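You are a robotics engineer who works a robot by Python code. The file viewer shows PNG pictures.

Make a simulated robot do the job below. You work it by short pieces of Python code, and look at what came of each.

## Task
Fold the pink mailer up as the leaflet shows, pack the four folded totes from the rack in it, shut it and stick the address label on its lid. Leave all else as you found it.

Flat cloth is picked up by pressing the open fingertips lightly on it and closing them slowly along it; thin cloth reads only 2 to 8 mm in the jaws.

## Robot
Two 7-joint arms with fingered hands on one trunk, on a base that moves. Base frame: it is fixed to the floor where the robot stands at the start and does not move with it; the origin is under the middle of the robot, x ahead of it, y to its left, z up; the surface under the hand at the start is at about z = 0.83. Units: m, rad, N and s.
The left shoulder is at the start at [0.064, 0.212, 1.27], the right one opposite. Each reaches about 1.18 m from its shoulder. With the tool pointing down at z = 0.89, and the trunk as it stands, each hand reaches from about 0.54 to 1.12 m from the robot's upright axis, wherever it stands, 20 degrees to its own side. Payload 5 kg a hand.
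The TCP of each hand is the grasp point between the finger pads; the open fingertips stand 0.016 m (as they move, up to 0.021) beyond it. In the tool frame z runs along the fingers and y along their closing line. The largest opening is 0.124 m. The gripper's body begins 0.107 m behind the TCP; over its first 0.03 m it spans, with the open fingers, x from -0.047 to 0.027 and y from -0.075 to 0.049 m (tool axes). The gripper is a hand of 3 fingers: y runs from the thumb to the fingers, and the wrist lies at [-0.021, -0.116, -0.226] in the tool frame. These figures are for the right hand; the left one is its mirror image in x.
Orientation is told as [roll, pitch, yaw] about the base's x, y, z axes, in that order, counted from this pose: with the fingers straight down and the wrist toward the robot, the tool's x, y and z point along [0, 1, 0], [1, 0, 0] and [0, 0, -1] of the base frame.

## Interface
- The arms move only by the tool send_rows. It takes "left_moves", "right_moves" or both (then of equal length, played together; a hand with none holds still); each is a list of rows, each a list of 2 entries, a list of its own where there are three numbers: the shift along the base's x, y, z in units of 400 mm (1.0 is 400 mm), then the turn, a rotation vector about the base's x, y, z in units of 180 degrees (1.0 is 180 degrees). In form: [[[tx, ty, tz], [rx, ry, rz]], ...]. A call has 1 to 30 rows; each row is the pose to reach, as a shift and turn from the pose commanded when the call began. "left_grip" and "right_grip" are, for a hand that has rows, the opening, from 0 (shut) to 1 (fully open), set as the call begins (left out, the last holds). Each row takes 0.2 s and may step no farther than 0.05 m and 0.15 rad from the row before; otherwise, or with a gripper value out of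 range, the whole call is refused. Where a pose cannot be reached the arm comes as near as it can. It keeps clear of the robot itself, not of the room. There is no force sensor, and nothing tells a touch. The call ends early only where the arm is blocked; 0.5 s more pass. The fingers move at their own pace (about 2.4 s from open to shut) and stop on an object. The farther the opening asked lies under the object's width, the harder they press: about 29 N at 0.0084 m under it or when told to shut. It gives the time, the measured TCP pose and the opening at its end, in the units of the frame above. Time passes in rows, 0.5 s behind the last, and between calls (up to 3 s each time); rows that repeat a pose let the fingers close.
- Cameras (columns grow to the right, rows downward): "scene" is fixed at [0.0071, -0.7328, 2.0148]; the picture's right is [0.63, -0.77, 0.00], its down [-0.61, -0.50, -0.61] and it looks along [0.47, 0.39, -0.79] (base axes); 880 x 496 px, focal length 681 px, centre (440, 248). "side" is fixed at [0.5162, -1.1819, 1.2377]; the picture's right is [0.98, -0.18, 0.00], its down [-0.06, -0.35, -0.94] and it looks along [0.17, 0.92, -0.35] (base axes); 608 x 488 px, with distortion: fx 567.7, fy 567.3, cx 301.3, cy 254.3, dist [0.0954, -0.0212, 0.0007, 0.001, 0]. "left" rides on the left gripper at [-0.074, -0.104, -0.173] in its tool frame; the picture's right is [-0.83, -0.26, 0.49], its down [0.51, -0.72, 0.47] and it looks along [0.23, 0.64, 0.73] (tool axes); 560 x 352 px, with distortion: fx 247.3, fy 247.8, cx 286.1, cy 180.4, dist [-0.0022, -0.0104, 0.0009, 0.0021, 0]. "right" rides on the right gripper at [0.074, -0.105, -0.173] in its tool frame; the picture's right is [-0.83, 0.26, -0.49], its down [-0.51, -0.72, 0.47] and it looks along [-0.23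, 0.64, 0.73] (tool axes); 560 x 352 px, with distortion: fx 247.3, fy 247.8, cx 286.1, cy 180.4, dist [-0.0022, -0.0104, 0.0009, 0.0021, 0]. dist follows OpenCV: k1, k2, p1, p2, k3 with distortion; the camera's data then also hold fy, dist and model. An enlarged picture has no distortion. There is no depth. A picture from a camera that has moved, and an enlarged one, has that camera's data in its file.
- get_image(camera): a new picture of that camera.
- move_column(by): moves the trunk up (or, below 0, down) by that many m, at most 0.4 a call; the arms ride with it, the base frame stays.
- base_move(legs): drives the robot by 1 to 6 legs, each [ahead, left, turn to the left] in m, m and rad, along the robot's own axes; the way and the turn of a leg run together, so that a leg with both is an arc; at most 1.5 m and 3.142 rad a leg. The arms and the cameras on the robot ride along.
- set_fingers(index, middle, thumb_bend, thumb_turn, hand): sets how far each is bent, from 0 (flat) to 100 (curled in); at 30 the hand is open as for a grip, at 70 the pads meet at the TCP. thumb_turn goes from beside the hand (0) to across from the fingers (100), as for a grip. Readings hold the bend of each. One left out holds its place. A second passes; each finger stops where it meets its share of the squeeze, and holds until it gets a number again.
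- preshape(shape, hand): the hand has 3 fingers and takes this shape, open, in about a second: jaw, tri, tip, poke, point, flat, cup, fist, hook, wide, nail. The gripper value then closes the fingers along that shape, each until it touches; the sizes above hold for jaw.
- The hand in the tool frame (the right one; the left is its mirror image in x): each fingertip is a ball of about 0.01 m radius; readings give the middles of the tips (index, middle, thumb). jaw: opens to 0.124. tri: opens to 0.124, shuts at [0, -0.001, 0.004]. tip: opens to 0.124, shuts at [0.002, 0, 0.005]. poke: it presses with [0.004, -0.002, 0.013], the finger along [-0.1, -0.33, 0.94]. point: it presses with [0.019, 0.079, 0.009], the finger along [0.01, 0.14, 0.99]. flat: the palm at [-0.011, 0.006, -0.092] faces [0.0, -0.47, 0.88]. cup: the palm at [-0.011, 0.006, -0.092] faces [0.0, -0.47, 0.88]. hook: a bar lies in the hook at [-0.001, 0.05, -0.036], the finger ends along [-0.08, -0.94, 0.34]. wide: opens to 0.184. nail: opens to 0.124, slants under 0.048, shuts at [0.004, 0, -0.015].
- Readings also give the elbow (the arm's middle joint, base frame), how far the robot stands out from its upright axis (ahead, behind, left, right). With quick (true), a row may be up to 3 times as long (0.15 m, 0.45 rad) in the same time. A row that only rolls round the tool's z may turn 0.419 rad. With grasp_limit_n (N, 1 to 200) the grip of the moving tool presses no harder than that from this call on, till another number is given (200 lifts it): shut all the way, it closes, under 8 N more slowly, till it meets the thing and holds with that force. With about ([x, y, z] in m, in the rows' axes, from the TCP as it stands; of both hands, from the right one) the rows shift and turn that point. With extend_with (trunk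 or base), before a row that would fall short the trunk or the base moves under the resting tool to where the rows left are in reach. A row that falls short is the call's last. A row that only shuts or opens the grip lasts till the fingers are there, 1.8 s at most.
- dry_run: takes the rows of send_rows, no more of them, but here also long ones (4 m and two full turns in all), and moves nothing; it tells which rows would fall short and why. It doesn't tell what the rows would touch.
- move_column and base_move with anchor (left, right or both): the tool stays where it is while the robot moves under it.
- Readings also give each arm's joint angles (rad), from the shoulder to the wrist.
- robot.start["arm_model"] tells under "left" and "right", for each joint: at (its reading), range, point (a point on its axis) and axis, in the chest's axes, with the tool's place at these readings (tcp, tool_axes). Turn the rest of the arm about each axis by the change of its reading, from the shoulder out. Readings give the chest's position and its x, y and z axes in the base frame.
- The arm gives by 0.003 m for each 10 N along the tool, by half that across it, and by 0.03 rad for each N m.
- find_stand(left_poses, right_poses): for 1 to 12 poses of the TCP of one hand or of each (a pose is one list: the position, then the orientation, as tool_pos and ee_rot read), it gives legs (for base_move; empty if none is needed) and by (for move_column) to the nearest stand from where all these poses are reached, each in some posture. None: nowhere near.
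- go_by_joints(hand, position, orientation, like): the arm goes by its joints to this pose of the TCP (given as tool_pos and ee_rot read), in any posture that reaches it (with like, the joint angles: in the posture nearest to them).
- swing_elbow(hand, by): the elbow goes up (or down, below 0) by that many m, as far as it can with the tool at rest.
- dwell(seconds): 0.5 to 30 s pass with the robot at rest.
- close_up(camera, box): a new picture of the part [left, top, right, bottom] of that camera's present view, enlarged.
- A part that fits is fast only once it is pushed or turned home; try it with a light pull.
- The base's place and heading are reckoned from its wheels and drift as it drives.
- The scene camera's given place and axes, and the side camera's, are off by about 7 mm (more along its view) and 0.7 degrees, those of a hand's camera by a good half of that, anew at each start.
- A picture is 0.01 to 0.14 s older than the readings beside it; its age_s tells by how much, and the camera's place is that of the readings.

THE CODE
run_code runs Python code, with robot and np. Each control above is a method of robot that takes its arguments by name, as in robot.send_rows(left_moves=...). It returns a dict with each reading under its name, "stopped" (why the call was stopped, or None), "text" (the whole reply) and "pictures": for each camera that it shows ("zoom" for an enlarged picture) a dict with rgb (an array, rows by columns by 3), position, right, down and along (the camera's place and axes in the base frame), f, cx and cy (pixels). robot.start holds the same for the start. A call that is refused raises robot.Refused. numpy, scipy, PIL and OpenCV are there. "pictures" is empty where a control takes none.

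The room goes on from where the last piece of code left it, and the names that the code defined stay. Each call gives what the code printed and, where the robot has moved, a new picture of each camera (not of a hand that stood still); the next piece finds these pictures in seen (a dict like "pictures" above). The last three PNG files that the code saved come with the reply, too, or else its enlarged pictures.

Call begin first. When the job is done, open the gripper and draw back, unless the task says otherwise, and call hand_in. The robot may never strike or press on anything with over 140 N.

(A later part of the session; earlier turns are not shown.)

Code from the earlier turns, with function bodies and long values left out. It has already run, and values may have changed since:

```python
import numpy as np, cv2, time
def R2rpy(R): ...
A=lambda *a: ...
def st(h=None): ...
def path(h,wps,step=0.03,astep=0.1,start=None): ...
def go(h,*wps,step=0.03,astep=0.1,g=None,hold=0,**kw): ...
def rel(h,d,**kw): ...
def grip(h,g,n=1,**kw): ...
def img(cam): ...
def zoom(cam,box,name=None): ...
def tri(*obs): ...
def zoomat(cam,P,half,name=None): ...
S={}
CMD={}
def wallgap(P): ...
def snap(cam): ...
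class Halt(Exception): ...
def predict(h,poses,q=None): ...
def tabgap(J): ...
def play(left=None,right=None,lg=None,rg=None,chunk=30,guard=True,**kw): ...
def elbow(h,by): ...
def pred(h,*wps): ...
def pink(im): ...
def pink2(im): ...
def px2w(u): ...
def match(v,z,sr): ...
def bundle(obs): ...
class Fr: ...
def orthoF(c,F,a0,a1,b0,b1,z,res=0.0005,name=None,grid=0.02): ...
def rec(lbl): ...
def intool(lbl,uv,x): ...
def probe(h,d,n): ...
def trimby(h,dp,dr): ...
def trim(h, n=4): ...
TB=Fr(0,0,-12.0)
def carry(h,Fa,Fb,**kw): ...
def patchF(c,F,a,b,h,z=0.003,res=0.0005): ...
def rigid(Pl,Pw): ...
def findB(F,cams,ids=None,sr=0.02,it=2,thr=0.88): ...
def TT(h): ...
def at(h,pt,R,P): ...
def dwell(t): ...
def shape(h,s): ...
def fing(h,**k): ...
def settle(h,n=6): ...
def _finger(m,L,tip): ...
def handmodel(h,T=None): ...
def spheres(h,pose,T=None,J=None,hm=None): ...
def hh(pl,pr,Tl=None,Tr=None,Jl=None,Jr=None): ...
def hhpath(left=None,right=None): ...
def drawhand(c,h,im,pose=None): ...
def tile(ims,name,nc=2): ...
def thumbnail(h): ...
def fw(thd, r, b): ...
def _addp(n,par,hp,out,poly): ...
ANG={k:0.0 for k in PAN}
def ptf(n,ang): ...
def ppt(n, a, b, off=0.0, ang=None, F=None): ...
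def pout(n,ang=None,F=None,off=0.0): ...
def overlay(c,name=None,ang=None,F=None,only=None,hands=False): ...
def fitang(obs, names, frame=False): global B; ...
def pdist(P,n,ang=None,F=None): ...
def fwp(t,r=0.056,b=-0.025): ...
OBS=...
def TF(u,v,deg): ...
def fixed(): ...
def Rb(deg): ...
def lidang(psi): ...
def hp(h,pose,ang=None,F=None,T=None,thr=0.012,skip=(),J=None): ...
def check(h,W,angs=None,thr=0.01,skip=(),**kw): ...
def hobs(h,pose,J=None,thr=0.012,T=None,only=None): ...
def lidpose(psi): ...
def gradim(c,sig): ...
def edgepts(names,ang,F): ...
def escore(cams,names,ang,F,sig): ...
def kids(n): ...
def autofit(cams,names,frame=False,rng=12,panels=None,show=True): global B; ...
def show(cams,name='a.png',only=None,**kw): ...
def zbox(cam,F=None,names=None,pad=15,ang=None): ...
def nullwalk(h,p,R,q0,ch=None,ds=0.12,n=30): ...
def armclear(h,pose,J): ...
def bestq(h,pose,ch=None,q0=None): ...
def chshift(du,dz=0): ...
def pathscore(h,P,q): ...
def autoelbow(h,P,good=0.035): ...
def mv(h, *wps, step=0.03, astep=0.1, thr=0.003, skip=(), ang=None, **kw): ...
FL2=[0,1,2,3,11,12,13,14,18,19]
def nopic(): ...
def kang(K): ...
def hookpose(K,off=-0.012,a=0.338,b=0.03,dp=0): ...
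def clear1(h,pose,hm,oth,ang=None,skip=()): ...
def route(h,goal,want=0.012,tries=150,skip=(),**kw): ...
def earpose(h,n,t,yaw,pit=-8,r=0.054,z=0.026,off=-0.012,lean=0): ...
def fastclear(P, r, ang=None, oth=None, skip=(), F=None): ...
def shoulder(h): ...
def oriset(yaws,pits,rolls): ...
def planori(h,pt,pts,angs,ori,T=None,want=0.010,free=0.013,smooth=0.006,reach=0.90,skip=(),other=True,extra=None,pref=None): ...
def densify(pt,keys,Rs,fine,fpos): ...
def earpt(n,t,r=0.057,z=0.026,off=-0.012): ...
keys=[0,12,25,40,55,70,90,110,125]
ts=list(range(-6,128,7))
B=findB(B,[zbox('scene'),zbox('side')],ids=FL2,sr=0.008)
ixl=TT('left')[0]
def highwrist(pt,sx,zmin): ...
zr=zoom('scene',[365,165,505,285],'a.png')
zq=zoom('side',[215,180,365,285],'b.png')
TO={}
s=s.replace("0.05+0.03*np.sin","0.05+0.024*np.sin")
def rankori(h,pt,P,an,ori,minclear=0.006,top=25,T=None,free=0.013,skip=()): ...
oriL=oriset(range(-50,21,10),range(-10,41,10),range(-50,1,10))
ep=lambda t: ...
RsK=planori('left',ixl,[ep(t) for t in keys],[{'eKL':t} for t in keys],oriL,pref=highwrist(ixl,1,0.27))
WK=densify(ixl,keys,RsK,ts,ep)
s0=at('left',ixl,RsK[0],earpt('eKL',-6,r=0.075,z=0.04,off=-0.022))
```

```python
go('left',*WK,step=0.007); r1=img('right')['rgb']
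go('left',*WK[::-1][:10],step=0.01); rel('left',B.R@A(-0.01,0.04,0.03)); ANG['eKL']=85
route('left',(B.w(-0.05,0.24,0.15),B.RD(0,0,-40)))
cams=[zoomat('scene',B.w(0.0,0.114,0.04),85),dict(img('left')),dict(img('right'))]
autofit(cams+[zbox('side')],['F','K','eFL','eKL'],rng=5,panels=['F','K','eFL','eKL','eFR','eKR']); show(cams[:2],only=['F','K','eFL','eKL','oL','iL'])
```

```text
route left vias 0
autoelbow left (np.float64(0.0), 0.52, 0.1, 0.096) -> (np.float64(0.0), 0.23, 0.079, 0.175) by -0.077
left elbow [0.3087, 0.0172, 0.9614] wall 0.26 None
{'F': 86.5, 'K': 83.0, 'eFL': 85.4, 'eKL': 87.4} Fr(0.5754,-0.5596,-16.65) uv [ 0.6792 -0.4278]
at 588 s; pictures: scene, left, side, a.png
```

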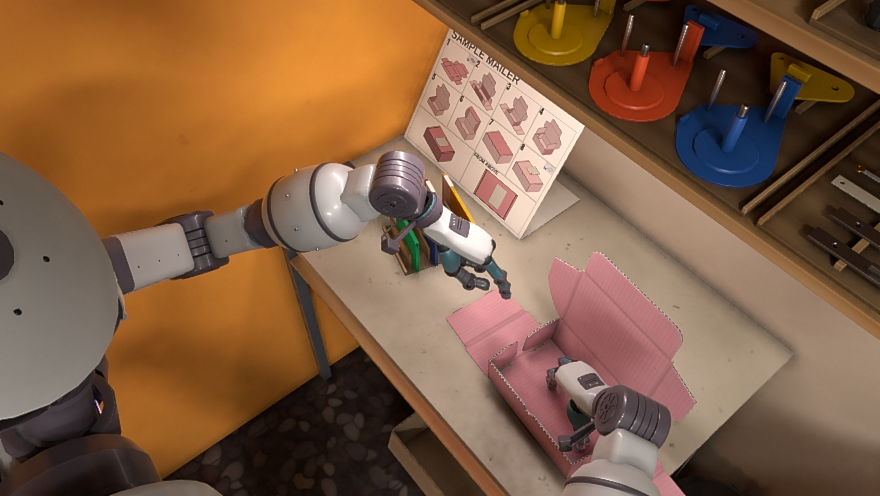

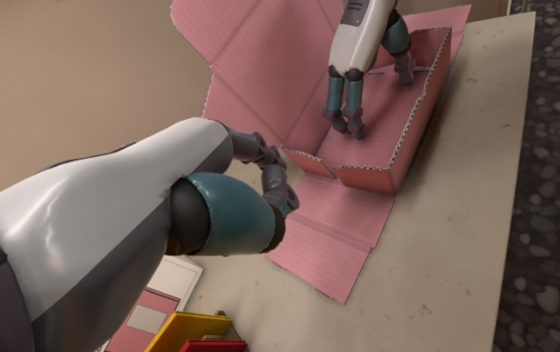

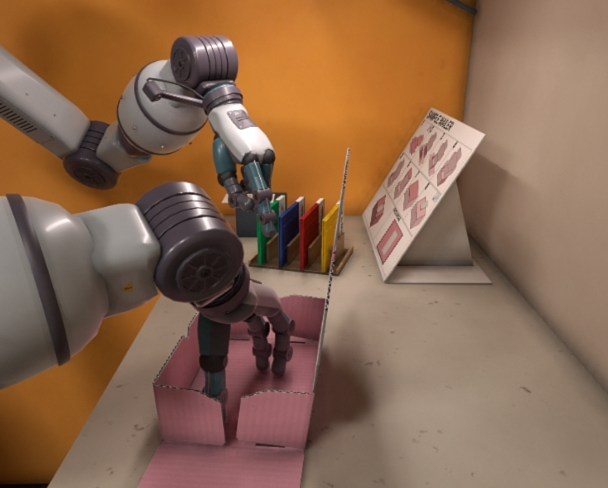

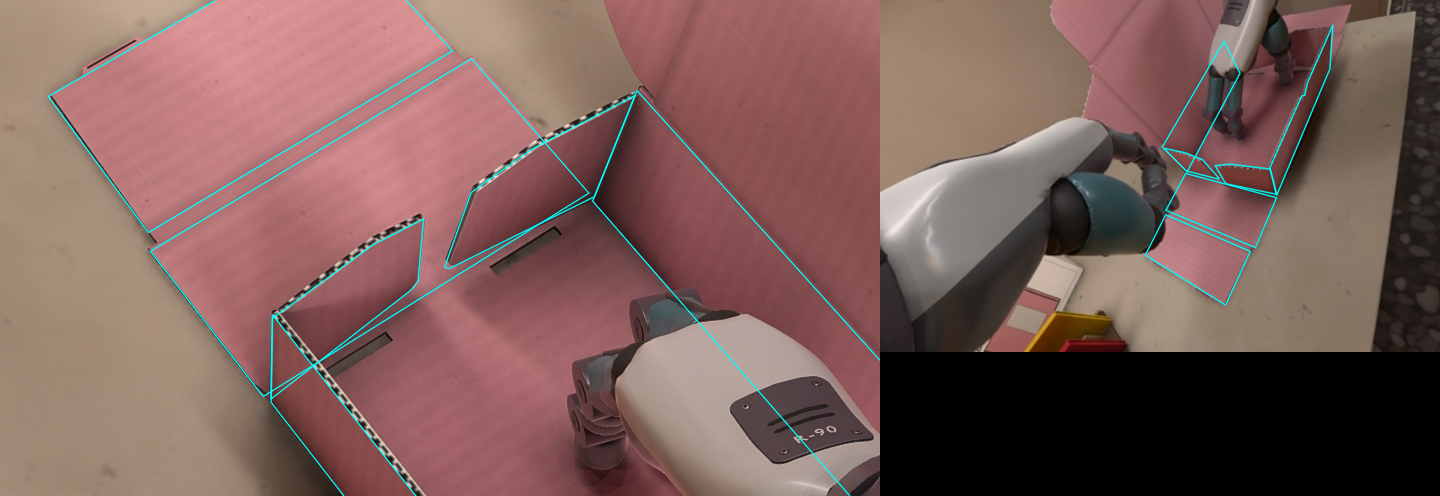

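```python
go('right',CMD['right'][0]+A(0,0,0.02),step=0.01)
route('right',(B.w(-0.03,-0.27,0.14),B.RD(0,-20,75)))
shape('left','jaw'); grip('left',0.62,n=3); settle('left'); thumbnail('right'); th=TT('right')[2]
HL=(B.w(-0.003,0.062,0.0135),B.RD(0,-0.5,-22))
print(hp('left',HL,thr=0.015))
route('left',(HL[0]+A(0,0,0.025),HL[1])); trim('left',2); go('left',HL,step=0.005); st('left'); print(wallgap(S['left_elbow']))
B=findB(B,[zbox('scene'),zbox('side'),dict(img('right'))],ids=FL2,sr=0.008); nopic()
```

```text
route right vias 3
left bend [45.0, 45.0, 46.0, 99.0] tips [[-0.0075, 0.0478, 0.0047], [0.0165, 0.0484, 0.0051], [0.0003, -0.0492, 0.003]]
right bend [30.0, 93.0, 30.0, 97.0] tips [[-0.0002, 0.0712, 0.004], [-0.0131, -0.0046, -0.0559], [-0.0001, -0.0728, 0.0027]]
right bend [66.0, 93.0, 46.0, 100.0] tips [[0.0029, 0.032, -0.0139], [-0.0133, -0.0049, -0.0569], [0.0037, -0.0327, -0.0161]]
right bend [96.0, 100.0, 46.0, 100.0] tips [[0.0082, -0.0144, -0.0602], [-0.0145, -0.0088, -0.0694], [0.0028, -0.0338, -0.0163]]
[('base', 'middle3', -4.7), ('base', 'index3', -4.3), ('base', 'thumb3', -3.4), ('base', 'middle2', 8.4), ('base', 'index2', 13.6), ('K', 'middle1', -0.7), ('K', 'middle2', 0.3), ('K', 'middle3', 5.2), ('lid', 'middle1', 7.2), ('lid', 'middle2', 9.5)]
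route left vias 2
autoelbow left (np.float64(0.0), 0.42, 0.112, 0.163) -> (np.float64(0.0), 0.33, 0.107, 0.21) by -0.036
left elbow [0.2942, 0.067, 0.9613] wall 0.214 None
trim left [-2.1  0.4  0.1] [-0.04 -0.14 -0.02]
left pos [ 0.5897 -0.4996  0.8489] rpy [  0.   -0.5 -38.7] gap 0.076 err mm [-0.6 -0.2  5.9] deg [-0. -0. -0.] bend [45.0, 46.0, 46.0, 99.0]
   q [0.785, 0.237, -0.744, 1.723, 0.291, -1.326, 0.396] elb [0.2978, -0.0438, 0.9464] tips [[0.6217, -0.5357, 0.8445], [0.6361, -0.5168, 0.8439], [0.5507, -0.4682, 0.8457]]
0.32142400000000004
Fr(0.5768,-0.5592,-16.38) u,v [ 0.6805 -0.4271] used [2, 2, 14] res [0.7, 0.7, 0.0]
at 615 s; pictures: scene, right, left, side, n.png
```

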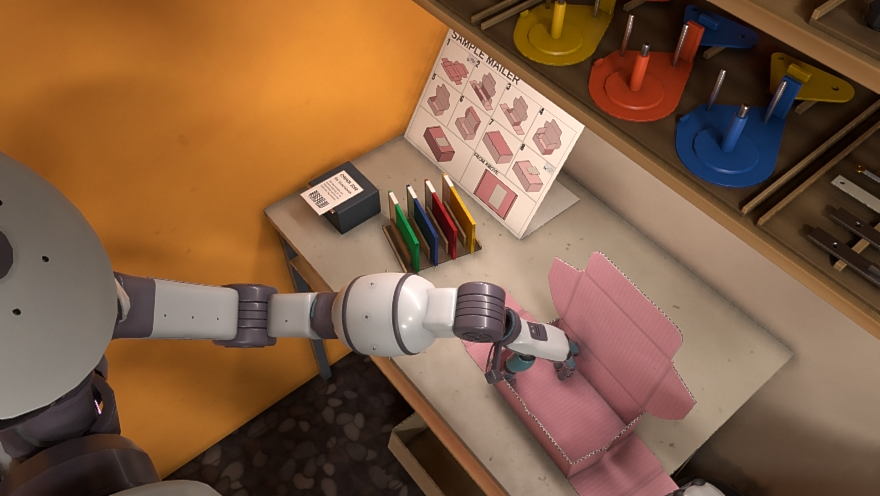

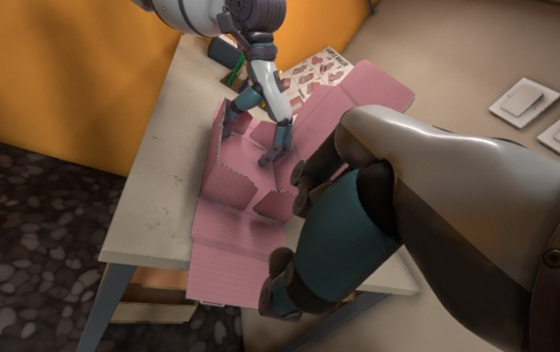

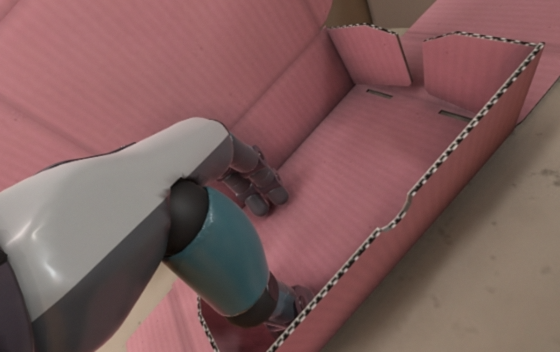

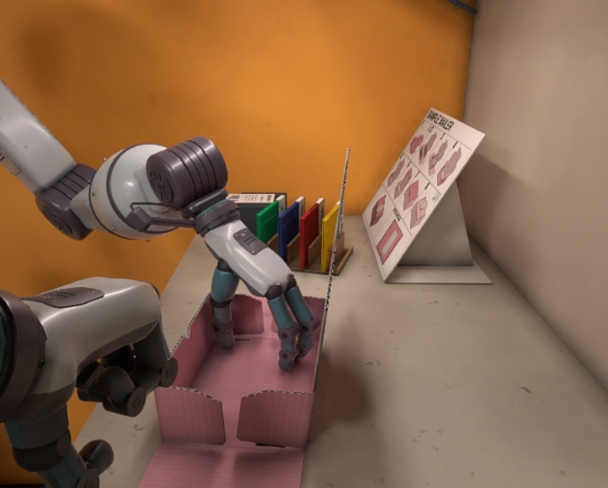

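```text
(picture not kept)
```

```python
rel('left',(0,0,0.008)); rel('left',B.R@A(-0.009,0,0)); rel('left',(0,0,-0.008),step=0.004)
s=open('lib10.py').read()
s=s.replace("""        Q=pout(n,ang,F)
        segs=list(zip(Q[:-1],Q[1:])) if n!='base' else []""","""        segs=[]
        for off in ((-0.0015,0.0015) if n!='base' else ()):
            Q=pout(n,ang,F,off); segs+=list(zip(Q[:-1],Q[1:]))""").replace("/0.005+0.3","/0.007+0.5")
s=s.replace("u=proj(c,np.r_[P,P+T*0.002])","fr&=(((P-pos)@Rc[2])/np.linalg.norm(P-pos,axis=1)>0.55); u=np.nan_to_num(proj(c,np.r_[P,P+T*0.002])).clip(-5000,5000)")
open('lib10.py','w').write(s); exec(s)
s=open('lib7.py').read()
s=s.replace("u=proj(c,pout(n,ang,F)); cv2","Q=pout(n,ang,F); K_,d_,Rc_,pos_=camK(c)\n        if (((Q-pos_)@Rc_[2])/np.linalg.norm(Q-pos_,axis=1)).min()<0.45: continue\n        u=proj(c,Q); cv2")
_A=dict(ANG); open('lib7.py','w').write(s); exec(s); ANG.update(_A)
cams=[zbox('scene'),zbox('side'),dict(img('right')),dict(img('left'))]
t0=time.time(); autofit(cams,['F','K','lid','eFR','eKR'],frame=True,rng=0); print(time.time()-t0)
show(cams[2:])
def sideang(s,t):  # t: total turn of the inner wall
    o=min(t*0.95,90.0); e=t-o
    return {'o'+s:o,'s'+s:min(e,90)*(0.5 if e<6 else 1) if e<6 else min(e-3,90),'i'+s:e*0.5 if e<6 else e-min(e-3,90),'eF'+s:90 if o>85 else ANG['eF'+s],'eK'+s:90 if o>85 else ANG['eK'+s]}
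def sidept(s,t,d=0.256,off=-0.012,a=0.0):
    sg=1 if s=='L' else -1
    return ppt('i'+s,a,sg*d,off,sideang(s,max(t,0)))+A(0,0,min(t,0)*0.0024)
keys=[-2,8,20,40,60,80,95,115,135,155,170]
ori=oriset(range(60,101,10),range(-50,11,5),range(-20,21,10))
Rs=planori('right',th,[sidept('R',t) for t in keys],[sideang('R',max(t,0)) for t in keys],ori)
print(TB.l(B.w(0,-0.256,0)))
```

```text
{'F': 86.5, 'K': 83.0, 'lid': 0.5, 'eFR': 83.0, 'eKR': 86.0} Fr(0.5778,-0.5602,-16.63) uv [ 0.6817 -0.4278]
3.5579354763031006
ori [(0, -40, 60), (0, -40, 60), (0, -30, 60), (0, -25, 60), (0, -20, 60), (0, -15, 60), (0, -10, 60), (0, -10, 60), (0, -10, 60), (0, -10, 60), (10, -10, 60)] clear [10, 11, 11, 11, 11, 11, 12, 16, 22, 20, 10]
[ 0.661 -0.683  0.   ]
at 617 s; pictures: scene, left, side, a.png
```

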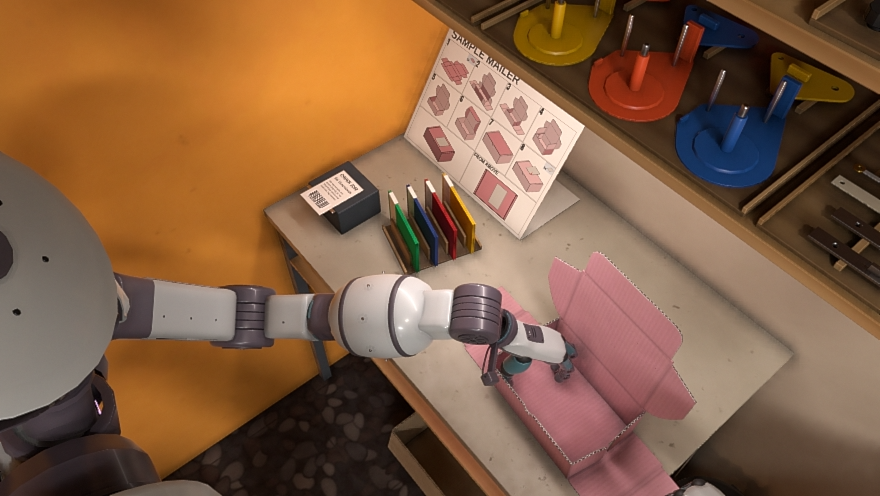

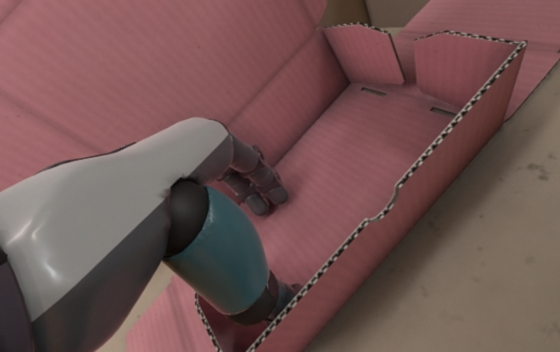

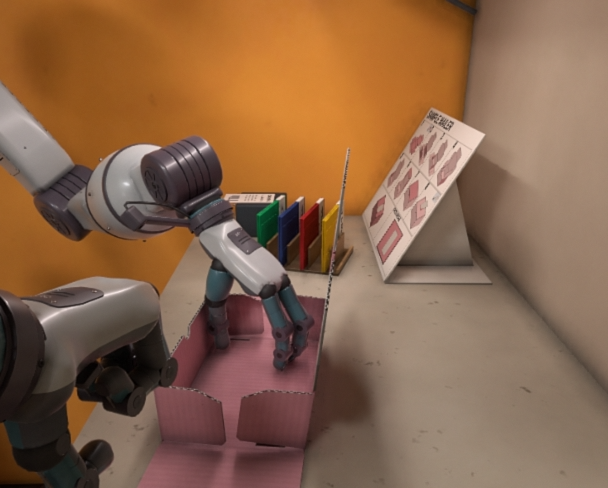

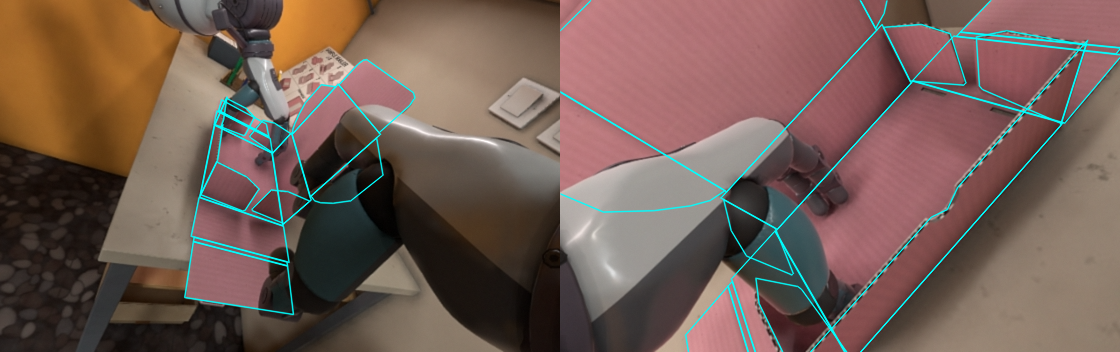

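```python
ts=[-2,2,6,10,15,20,27,34,41,48,55,62,69,76,83,89,94]
W=densify(th,keys,Rs,ts,lambda t:sidept('R',t))
pre=[at('right',th,Rs[0],B.w(0,-0.30,0.03)),at('right',th,Rs[0],B.w(0,-0.295,-0.017)),W[0]]
P=path('right',pre,0.015); autoelbow('right',P+W)
check('right',P+W,[{}]*len(P)+[sideang('R',max(t,0)) for t in ts],thr=0.02)
mv('right',*pre[:2],step=0.02); go('right',W[0],step=0.008)
go('right',*W[:10],step=0.008); l0=img('left')['rgb']
go('right',*W[10:],step=0.008); st('right')
ANG.update(sideang('R',94)); z=zoomat('scene',B.w(0,-0.114,0.07),100); tile([l0,img('left')['rgb'],overlay(z,only=['oR','iR','sR','eFR','eKR'])[:,100:660]],'a.png')
```

```text
near: iR/thumb3 0@16, iR/thumb2 5@16, iR/middle2 10@24, iR/middle3 12@24, iR/thumb1 12@14, iR/index2 13@13, iR/index3 15@13, iR/middle1 18@31 | n 32
hand-hand (96.3, 'palm', 'index1', 31) lowest [(-1.4, 'index3'), (-39.5, 'thumb2')] ikerr 0.0 margin L 0.64 R 0.70 wall 0.317
right pos [ 0.5701 -0.6581  0.9596] rpy [ -0.1 -10.4  43.7] gap 0.0458 err mm [ 0.1  0.1 -0.6] deg [-0.  -0.1  0.3] bend [100.0, 100.0, 45.0, 98.0]
   q [0.934, 0.866, -0.677, 1.7, 1.471, -1.019, -0.579] elb [0.0412, -0.8666, 1.1038] tips [[0.5506, -0.6648, 1.027], [0.5647, -0.6831, 1.0263], [0.542, -0.681, 0.9695]]
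at 630 s; pictures: scene, right, side, a.png
```

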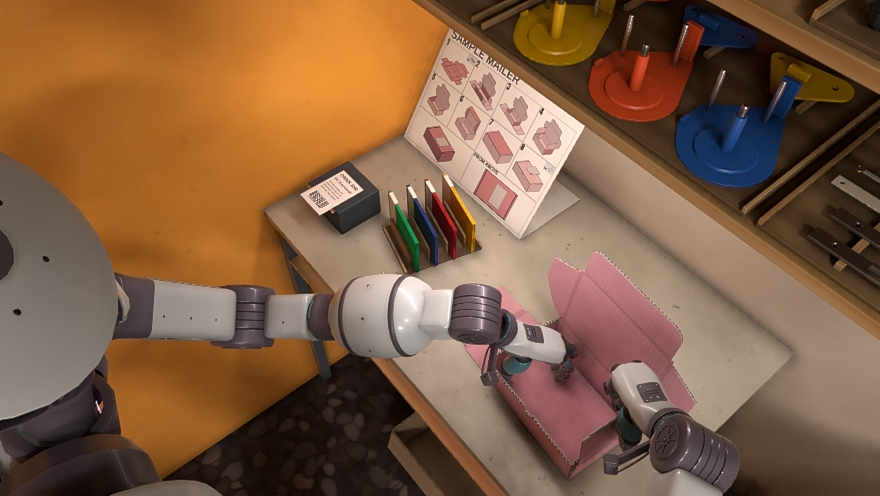

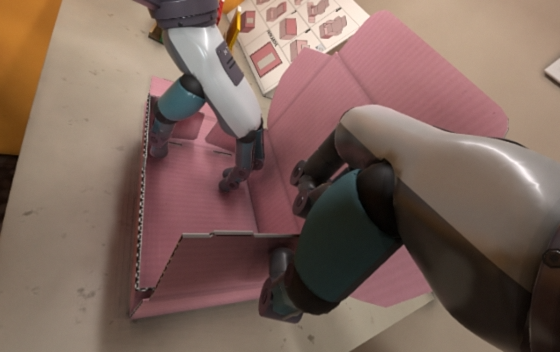

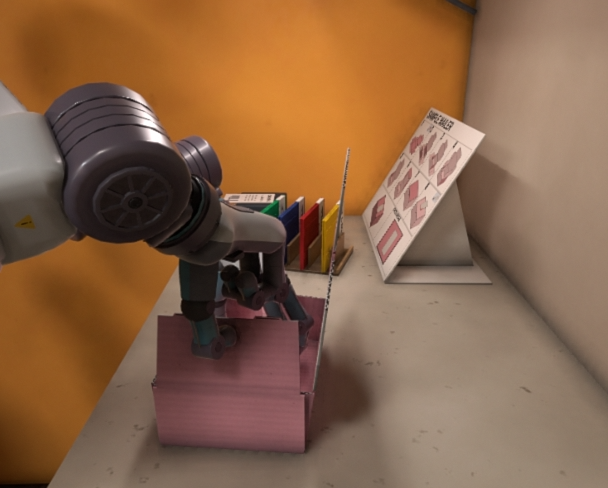

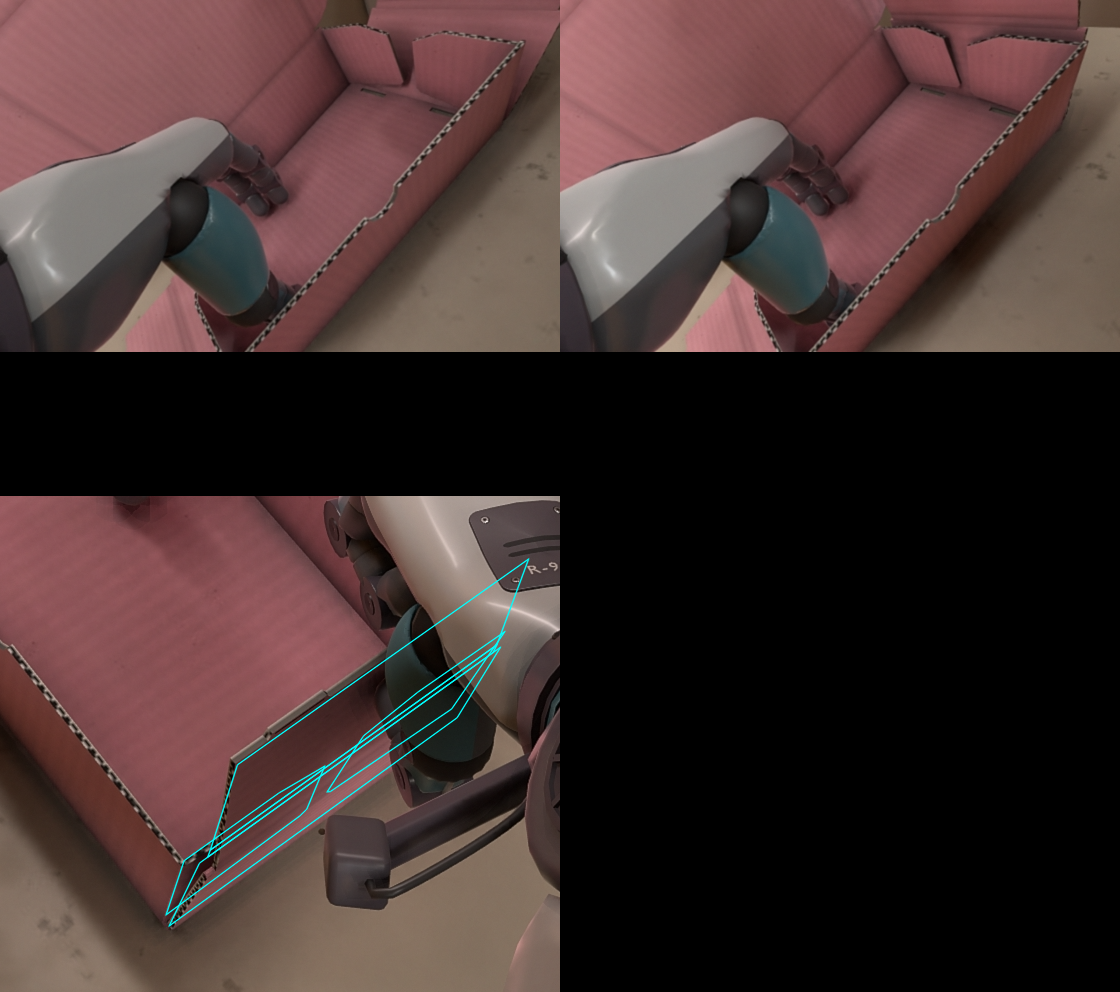

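```python
ts=[100,108,116,124,132,140,148,156,163,170]
W=densify(th,keys,Rs,ts,lambda t:sidept('R',t))
check('right',W,[sideang('R',t) for t in ts],thr=0.02)
go('right',*W[:5],step=0.006); l0=img('left')['rgb']; r0=img('right')['rgb']
go('right',*W[5:],step=0.006); st('right')
ANG.update(sideang('R',170)); z=zoomat('scene',B.w(-0.05,-0.10,0.06),60); zl=zoom('left',[300,0,560,160])
tile([l0,r0,overlay(z,only=['oR','iR','sR'])[:,160:720],zl['rgb']],'a.png')
```

```text
near: iR/thumb3 0@0, iR/thumb2 5@9, iR/middle2 12@0, iR/index2 16@0, iR/middle3 16@0, iR/index3 17@0, iR/middle1 18@0 | n 10
hand-hand (20.6, 'palm', 'index1', 9) lowest [(-1.4, 'index3'), (87.1, 'thumb3')] ikerr 0.0 margin L 0.65 R 0.80 wall 0.317
right pos [ 0.5879 -0.5875  0.9169] rpy [  9.8 -10.1  44. ] gap 0.0453 err mm [-0.5  0.2  0.2] deg [-0.1 -0.2  0.6] bend [100.0, 100.0, 45.0, 98.0]
   q [0.967, 0.731, -0.744, 1.585, 1.518, -1.066, -0.555] elb [0.0901, -0.8273, 1.0712] tips [[0.5771, -0.6028, 0.9849], [0.5915, -0.6203, 0.9803], [0.561, -0.6125, 0.9272]]
at 635 s; pictures: scene, right, side, a.png
```

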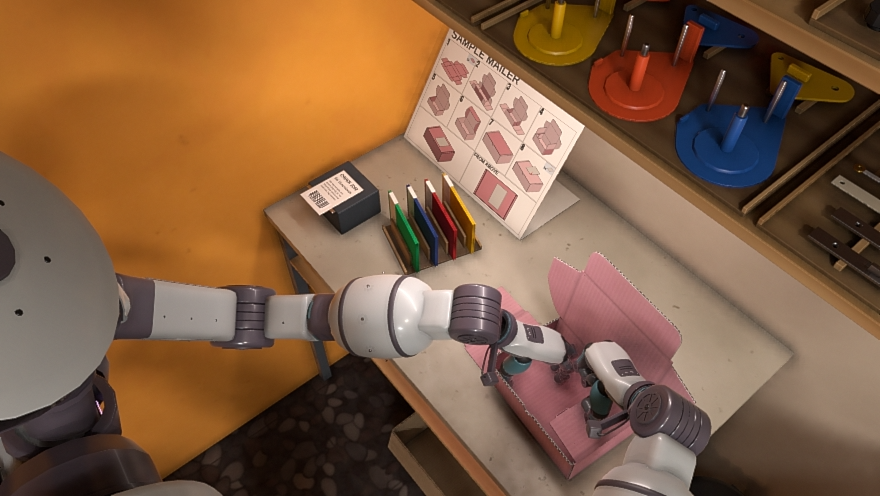

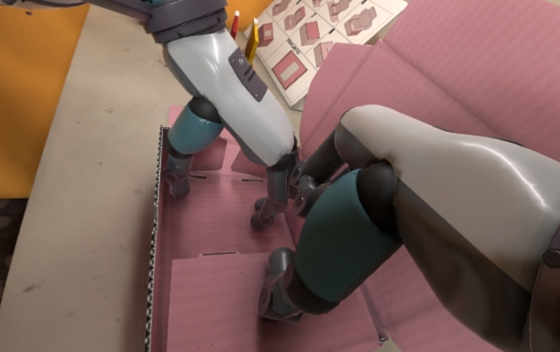

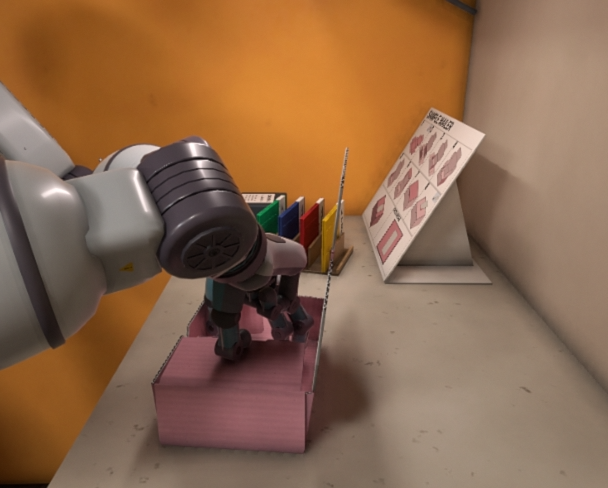

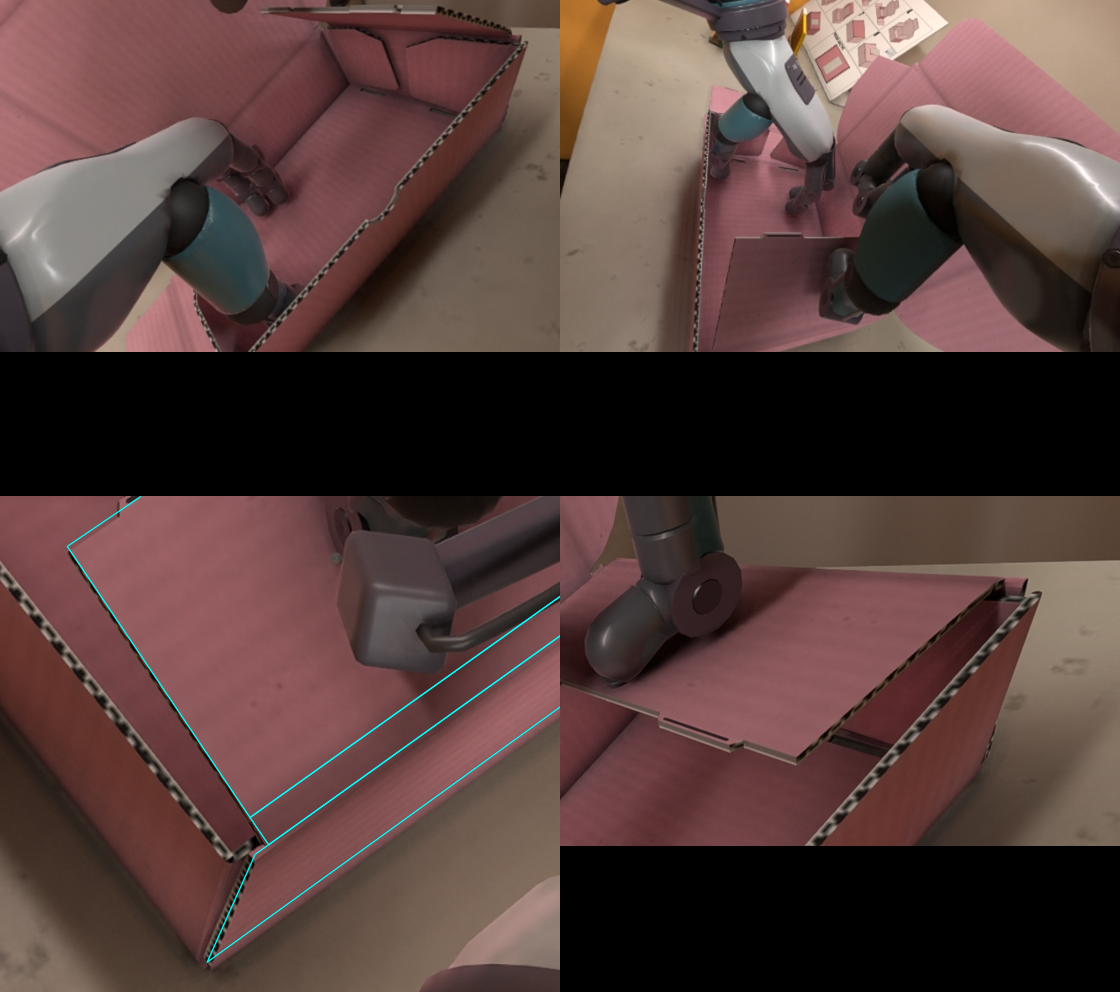

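```python
go('right',*W[::-1],step=0.01); R_=CMD['right'][1]
go('right',at('right',th,R_,B.w(0,-0.15,0.133)),at('right',th,R_,B.w(0,-0.18,0.122)),at('right',th,R_,B.w(0,-0.22,0.112)),at('right',th,R_,B.w(0,-0.29,0.12)),step=0.012)
ANG.update(oR=50,sR=40,iR=0,eFR=84,eKR=86)
go('right',(B.w(-0.08,-0.30,0.13),B.RD(0,-15,55)))
shape('right','jaw'); grip('right',0.56,n=3); settle('right')
cams=[zoomat('scene',B.w(0,-0.14,0.06),90),dict(img('right')),dict(img('left')),zoomat('side',B.w(0,-0.14,0.06),130)]
autofit(cams,['oR','iR'],rng=15); show([cams[0],cams[1]],only=['oR','sR','iR'])
```

```text
right bend [48.0, 48.0, 48.0, 99.0] tips [[0.0076, 0.0441, 0.0051], [-0.0166, 0.0441, 0.0046], [0.0014, -0.0464, 0.0035]]
{'oR': 54.0, 'iR': -2.6} Fr(0.5778,-0.5602,-16.63) uv [ 0.6817 -0.4278]
at 647 s; pictures: scene, right, side, a.png
```

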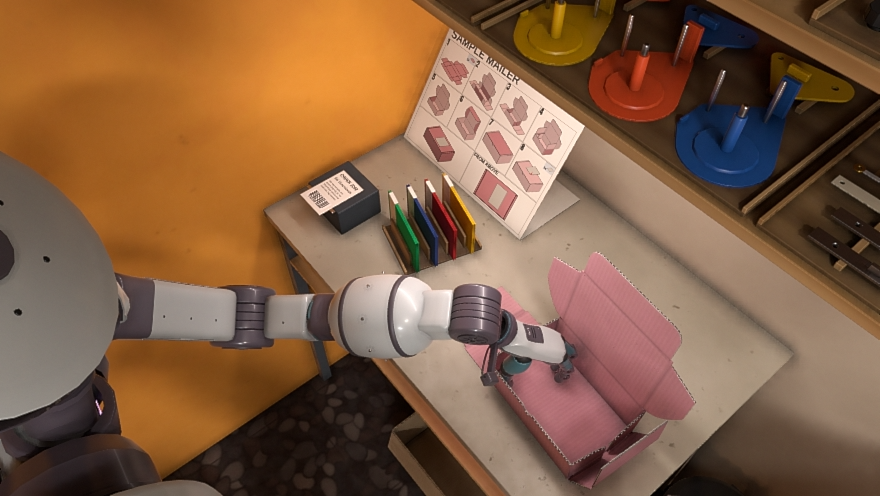

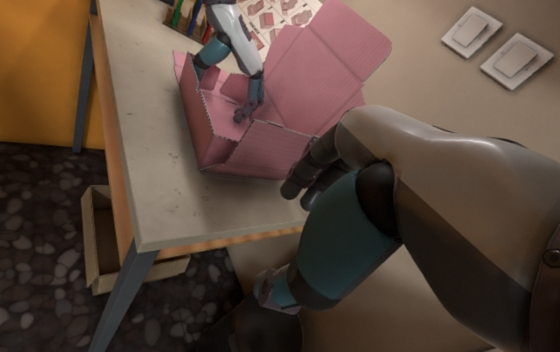

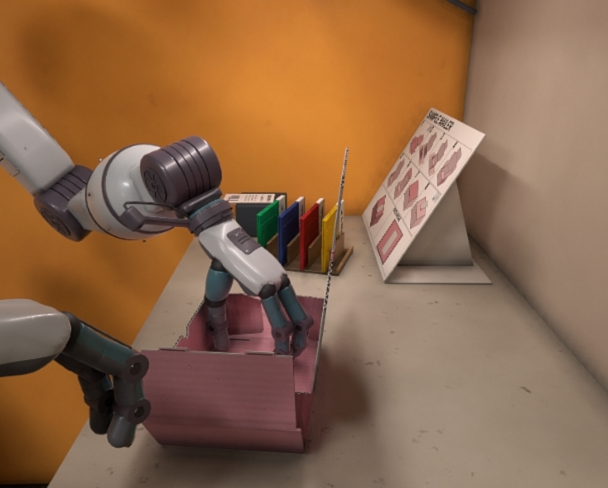

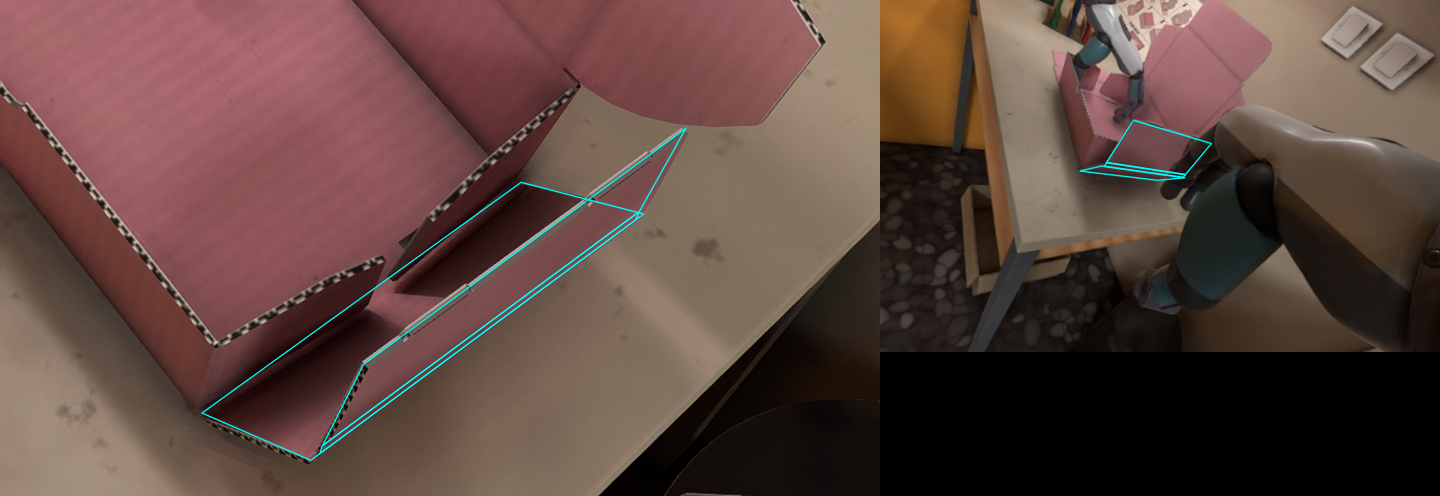

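```python
ROLL=r'''
def rollang(s,o,th_):
    sp=min(th_,90.0); e=90 if o>85 else 86
    return {'o'+s:o,'s'+s:sp,'i'+s:th_-sp,'eF'+s:e,'eK'+s:e}
def jawT(g):
    gap=0.124*g; return np.array([[0.008,gap/2+0.0095,0.005],[-0.016,gap/2+0.0095,0.005],[0.0,-gap/2-0.0115,0.0035]])
def rollpose(h,s,o,th_,yaw=88,a=0.0,back=0.0,d=None):
    sg=1 if s=='L' else -1; an=rollang(s,o,th_)
    d=np.interp(th_,[0,135,180],[0.254,0.253,0.247]) if d is None else d
    Fp=B.l(ppt('i'+s,a,sg*d,-0.012-back,an)); bf,zf=abs(Fp[1]),Fp[2]
    if o<90:
        pit=np.interp(o,[54,90],[-58,-46]); g=0.56
    else:
        zt=np.interp(th_,[62,90,110,135,160,180],[0.049,0.038,0.040,0.038,0.029,0.024]); bt=0.1295
        pit=-np.degrees(np.arctan2(zf-zt,bt-bf)); g=(np.hypot(zf-zt,bt-bf)-0.021)/0.124
    T=jawT(g)*A(1 if h=='right' else -1,1,1)
    return at(h,T[:2].mean(0),B.RD(0,pit,-sg*yaw),B.w(Fp)),g,an,T
'''
open('lib15.py','w').write(ROLL); exec(ROLL)
SEQ=[(54,37),(60,41),(66,45),(72,50),(78,54),(84,58),(90,62)]+[(90,t) for t in list(range(69,181,7))+[180]]
for o,t in SEQ[::2]:
    p,g,an,T=rollpose('right','R',o,t)
    print(o,t,'g %.2f'%g,np.degrees(R2rpy(B.R.T@p[1])).round(0),B.l(p[0]).round(3),hp('right',p,an,T=T,thr=0.008),hobs('right',p,T=T),hh(CMD['left'],p,None,T))
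W=[rollpose('right','R',o,t)[0] for o,t in SEQ]; s0=rollpose('right','R',54,37,back=0.03)[0]
pred('right',s0,*W)
```

```text
54 37 g 0.56 [  0. -58.  88.] [-0.005 -0.199  0.089] [('iR', 'index3', -0.4), ('iR', 'middle3', 0.4), ('iR', 'middle2', 3.7)] [] (183.6, 'palm', 'index3')
66 45 g 0.56 [ -0. -54.  88.] [-0.005 -0.165  0.099] [('iR', 'index3', -0.4), ('iR', 'middle3', 0.4)] [] (148.2, 'palm', 'index3')
78 54 g 0.56 [  0. -50.  88.] [-0.005 -0.131  0.097] [('iR', 'index3', -0.3), ('iR', 'middle3', 0.3)] [] (111.8, 'palm', 'index3')
90 62 g 0.56 [  0. -46.  88.] [-0.005 -0.101  0.086] [('eFR', 'thumb3', 4.4), ('oR', 'thumb3', 0.9), ('iR', 'index3', -0.2), ('iR', 'middle3', 0.2)] [] (78.9, 'palm', 'middle2')
90 76 g 0.57 [ -0. -39.  88.] [-0.005 -0.096  0.077] [('eFR', 'thumb3', 4.3), ('oR', 'thumb3', 0.8), ('iR', 'index3', -0.1), ('iR', 'middle3', 0.1)] [] (67.8, 'palm', 'middle2')
90 90 g 0.55 [ -0. -33.  88.] [-0.005 -0.094  0.067] [('eFR', 'thumb3', 4.1), ('oR', 'thumb3', 0.6), ('iR', 'index3', -0.0), ('iR', 'middle3', -0.0)] [] (60.9, 'index1', 'middle2')
90 104 g 0.50 [  0. -23.  88.] [-0.005 -0.092  0.061] [('eFR', 'thumb3', 3.9), ('oR', 'thumb3', 0.4), ('oR', 'thumb2', 6.6), ('iR', 'middle3', -0.1), ('iR', 'index3', 0.1)] [] (54.8, 'index1', 'middle2')
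90 118 g 0.45 [ -0. -14.  88.] [-0.005 -0.093  0.054] [('eFR', 'thumb3', 3.7), ('eFR', 'thumb2', 7.2), ('oR', 'thumb3', 0.2), ('oR', 'thumb2', 3.3), ('sR', 'thumb2', 4.9), ('sR', 'thumb3', 7.4), ('iR', 'middle3', -0.2), ('iR', 'index3', 0.2)] [] (51.3, 'index1', 'middle1')
90 132 g 0.39 [ 0. -6. 88.] [-0.005 -0.095  0.047] [('eFR', 'thumb3', 3.5), ('eFR', 'thumb2', 4.1), ('oR', 'thumb3', -0.0), ('oR', 'thumb2', 0.3), ('sR', 'thumb2', 1.1), ('sR', 'thumb3', 5.0), ('iR', 'middle3', -0.3), ('iR', 'index3', 0.3)] [] (46.3, 'index1', 'middle1')
90 146 g 0.31 [ 0. -1. 88.] [-0.005 -0.099  0.04 ] [('eFR', 'thumb2', 2.8), ('eFR', 'thumb3', 3.4), ('oR', 'thumb2', -0.8), ('oR', 'thumb3', -0.1), ('sR', 'thumb2', 0.5), ('sR', 'thumb3', 6.5), ('iR', 'middle3', -0.3), ('iR', 'index3', 0.3), ('iR', 'thumb2', 7.3)] [] (49.7, 'index1', 'middle1')
90 160 g 0.22 [ 0.  0. 88.] [-0.005 -0.104  0.034] [('eFR', 'thumb2', 3.2), ('eFR', 'thumb3', 3.3), ('eKR', 'thumb3', 7.8), ('oR', 'thumb2', -0.3), ('oR', 'thumb3', -0.2), ('sR', 'thumb2', 1.2), ('iR', 'middle3', -0.4), ('iR', 'index3', 0.4)] [] (57.6, 'index1', 'middle1')
90 174 g 0.12 [ 0.  1. 88.] [-0.005 -0.11   0.03 ] [('eFR', 'thumb3', 3.3), ('eFR', 'thumb2', 4.3), ('eKR', 'thumb3', 7.3), ('oR', 'thumb3', -0.2), ('oR', 'thumb2', 0.8), ('oR', 'thumb1', 8.0), ('sR', 'thumb2', 3.6), ('sR', 'thumb1', 8.0), ('iR', 'middle3', -0.4), ('iR', 'index3', 0.4)] [] (67.1, 'index1', 'middle1')
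right max err 0.0000 min margin 0.29 min wall 1.114 min table 0.110 q [ 1.01  0.78 -0.83  1.47  1.59 -1.28 -1.12] elb [ 0.086 -0.845  1.093]
at 647 s; pictures: none, as the robot has not moved
```

```python
route('right',s0); trim('right',2)
def runroll(h,s,seq,**kw):
    for o,t in seq:
        p,g,an,T=rollpose(h,s,o,t,**kw)
        P=path(h,[p],0.005,0.05)
        play(**{h:P,('lg' if h=='left' else 'rg'):min(1,max(0,g))},grasp_limit_n=12)
    ANG.update(an)
go('right',*W[:7],step=0.006); l0=img('left')['rgb']
runroll('right','R',[x for x in SEQ[7:] if x[1]<=133]); st('right')
zl=zoom('left',[300,0,560,160]); z=zoomat('scene',B.w(-0.04,-0.10,0.05),60); zr_=zoom('right',[100,150,400,352])
tile([l0,zl['rgb'],overlay(z,only=['oR','iR','sR'])[:,160:720],zr_['rgb']],'a.png')
```

```text
route right vias 0
trim right [-1.3  1.   0.3] [-0.13 -0.53  0.18]
right pos [ 0.5469 -0.6503  0.8782] rpy [-0.2 -6.1 71.1] gap 0.0456 err mm [ 1.1 -1.   1.8] deg [ 0.  -0.2 -0.3] bend [57.0, 55.0, 55.0, 100.0]
   q [0.983, 0.77, -0.777, 1.478, 1.662, -1.264, -1.145] elb [0.0797, -0.8415, 1.0881] tips [[0.5481, -0.6182, 0.876], [0.572, -0.624, 0.8766], [0.5351, -0.6818, 0.8706]]
at 664 s; pictures: scene, right, side, a.png
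```

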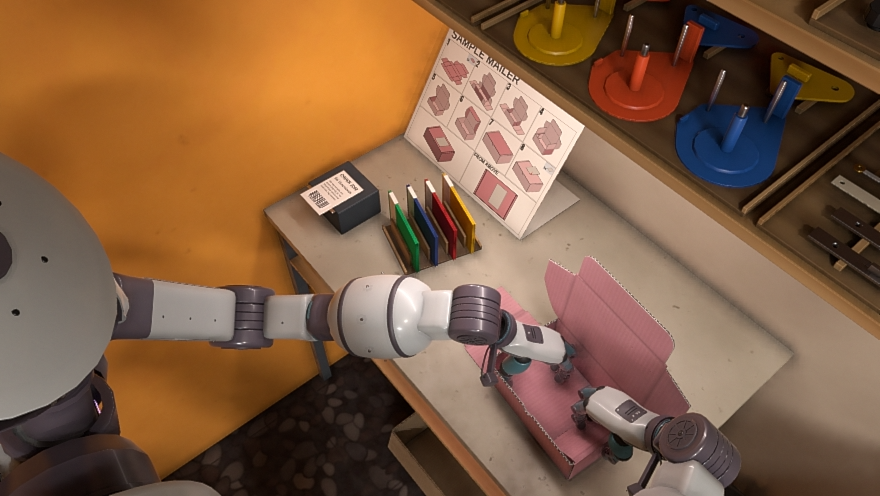

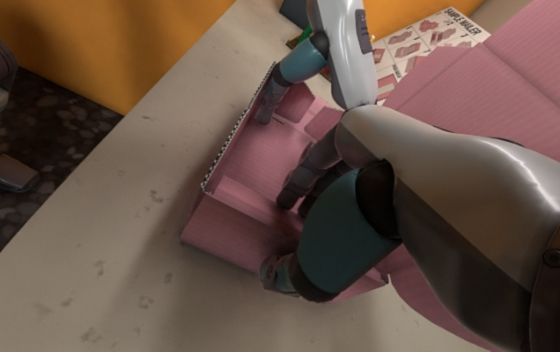

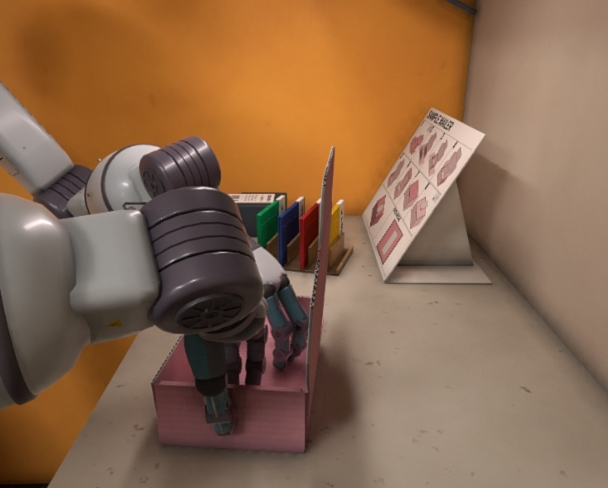

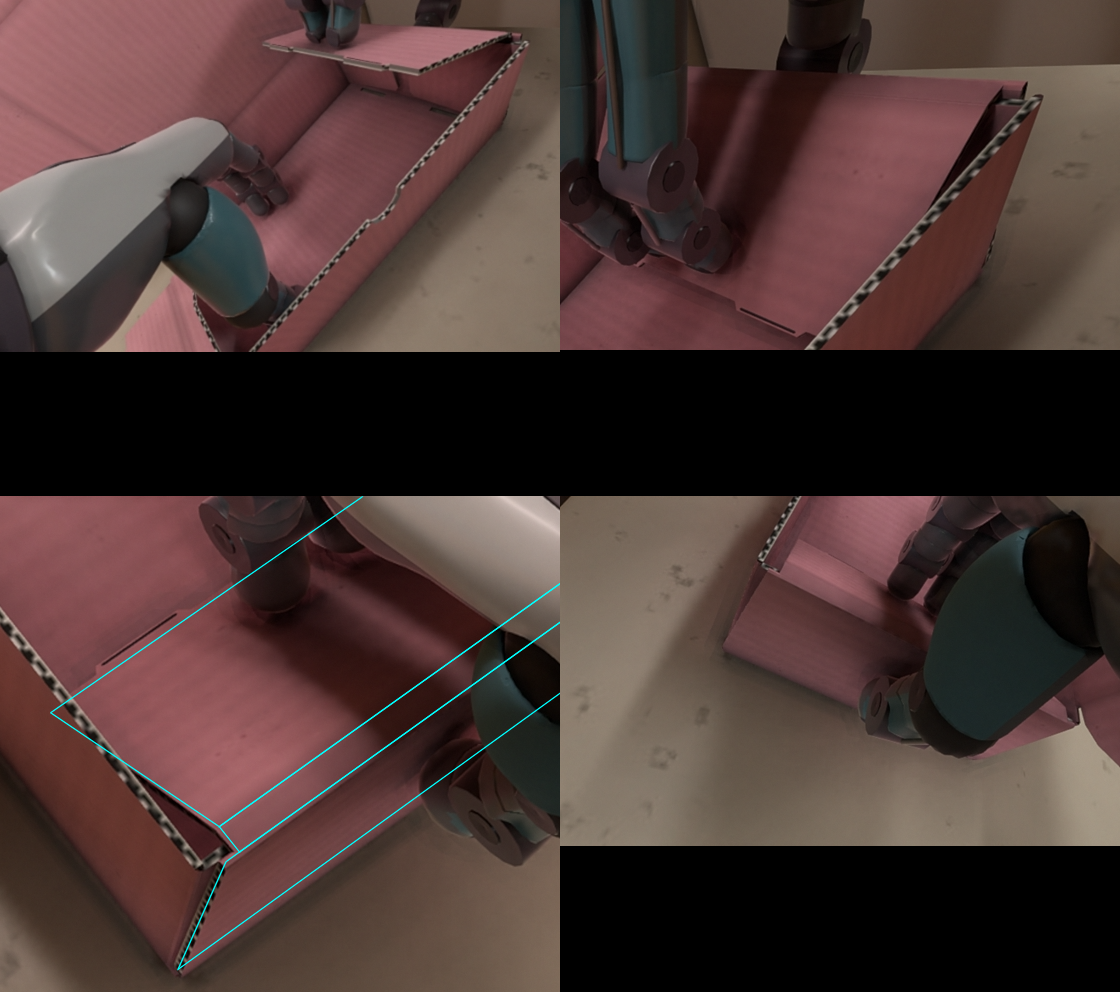

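```python
runroll('right','R',[x for x in SEQ[7:] if 133<x[1]<=168]); zl0=zoom('left',[320,10,540,150]); st('right')
runroll('right','R',[(90,174),(90,180)]); zl1=zoom('left',[320,10,540,150]); st('right')
tile([zl0['rgb'],zl1['rgb']],'a.png')
```

```text
right pos [ 0.5438 -0.6627  0.8652] rpy [ 0.   0.8 70.8] gap 0.0259 err mm [ 1.1 -1.2  4. ] deg [ 0.5 -0.2 -0.5] bend [65.0, 63.0, 62.0, 100.0]
   q [1.016, 0.77, -0.829, 1.484, 1.559, -1.29, -1.084] elb [0.0905, -0.84, 1.0957] tips [[0.5425, -0.6423, 0.8607], [0.5643, -0.6477, 0.8599], [0.536, -0.6821, 0.8626]]
right pos [ 0.543  -0.6636  0.8645] rpy [ 0.  -0.5 71. ] gap 0.0258 err mm [1.8 3.4 6. ] deg [ 0.4 -0.1 -0.4] bend [64.0, 63.0, 62.0, 100.0]
   q [1.005, 0.773, -0.815, 1.473, 1.585, -1.285, -1.114] elb [0.0856, -0.8452, 1.0927] tips [[0.541, -0.6417, 0.8604], [0.5643, -0.6474, 0.8604], [0.5358, -0.6817, 0.8627]]
at 669 s; pictures: scene, right, side, a.png
```

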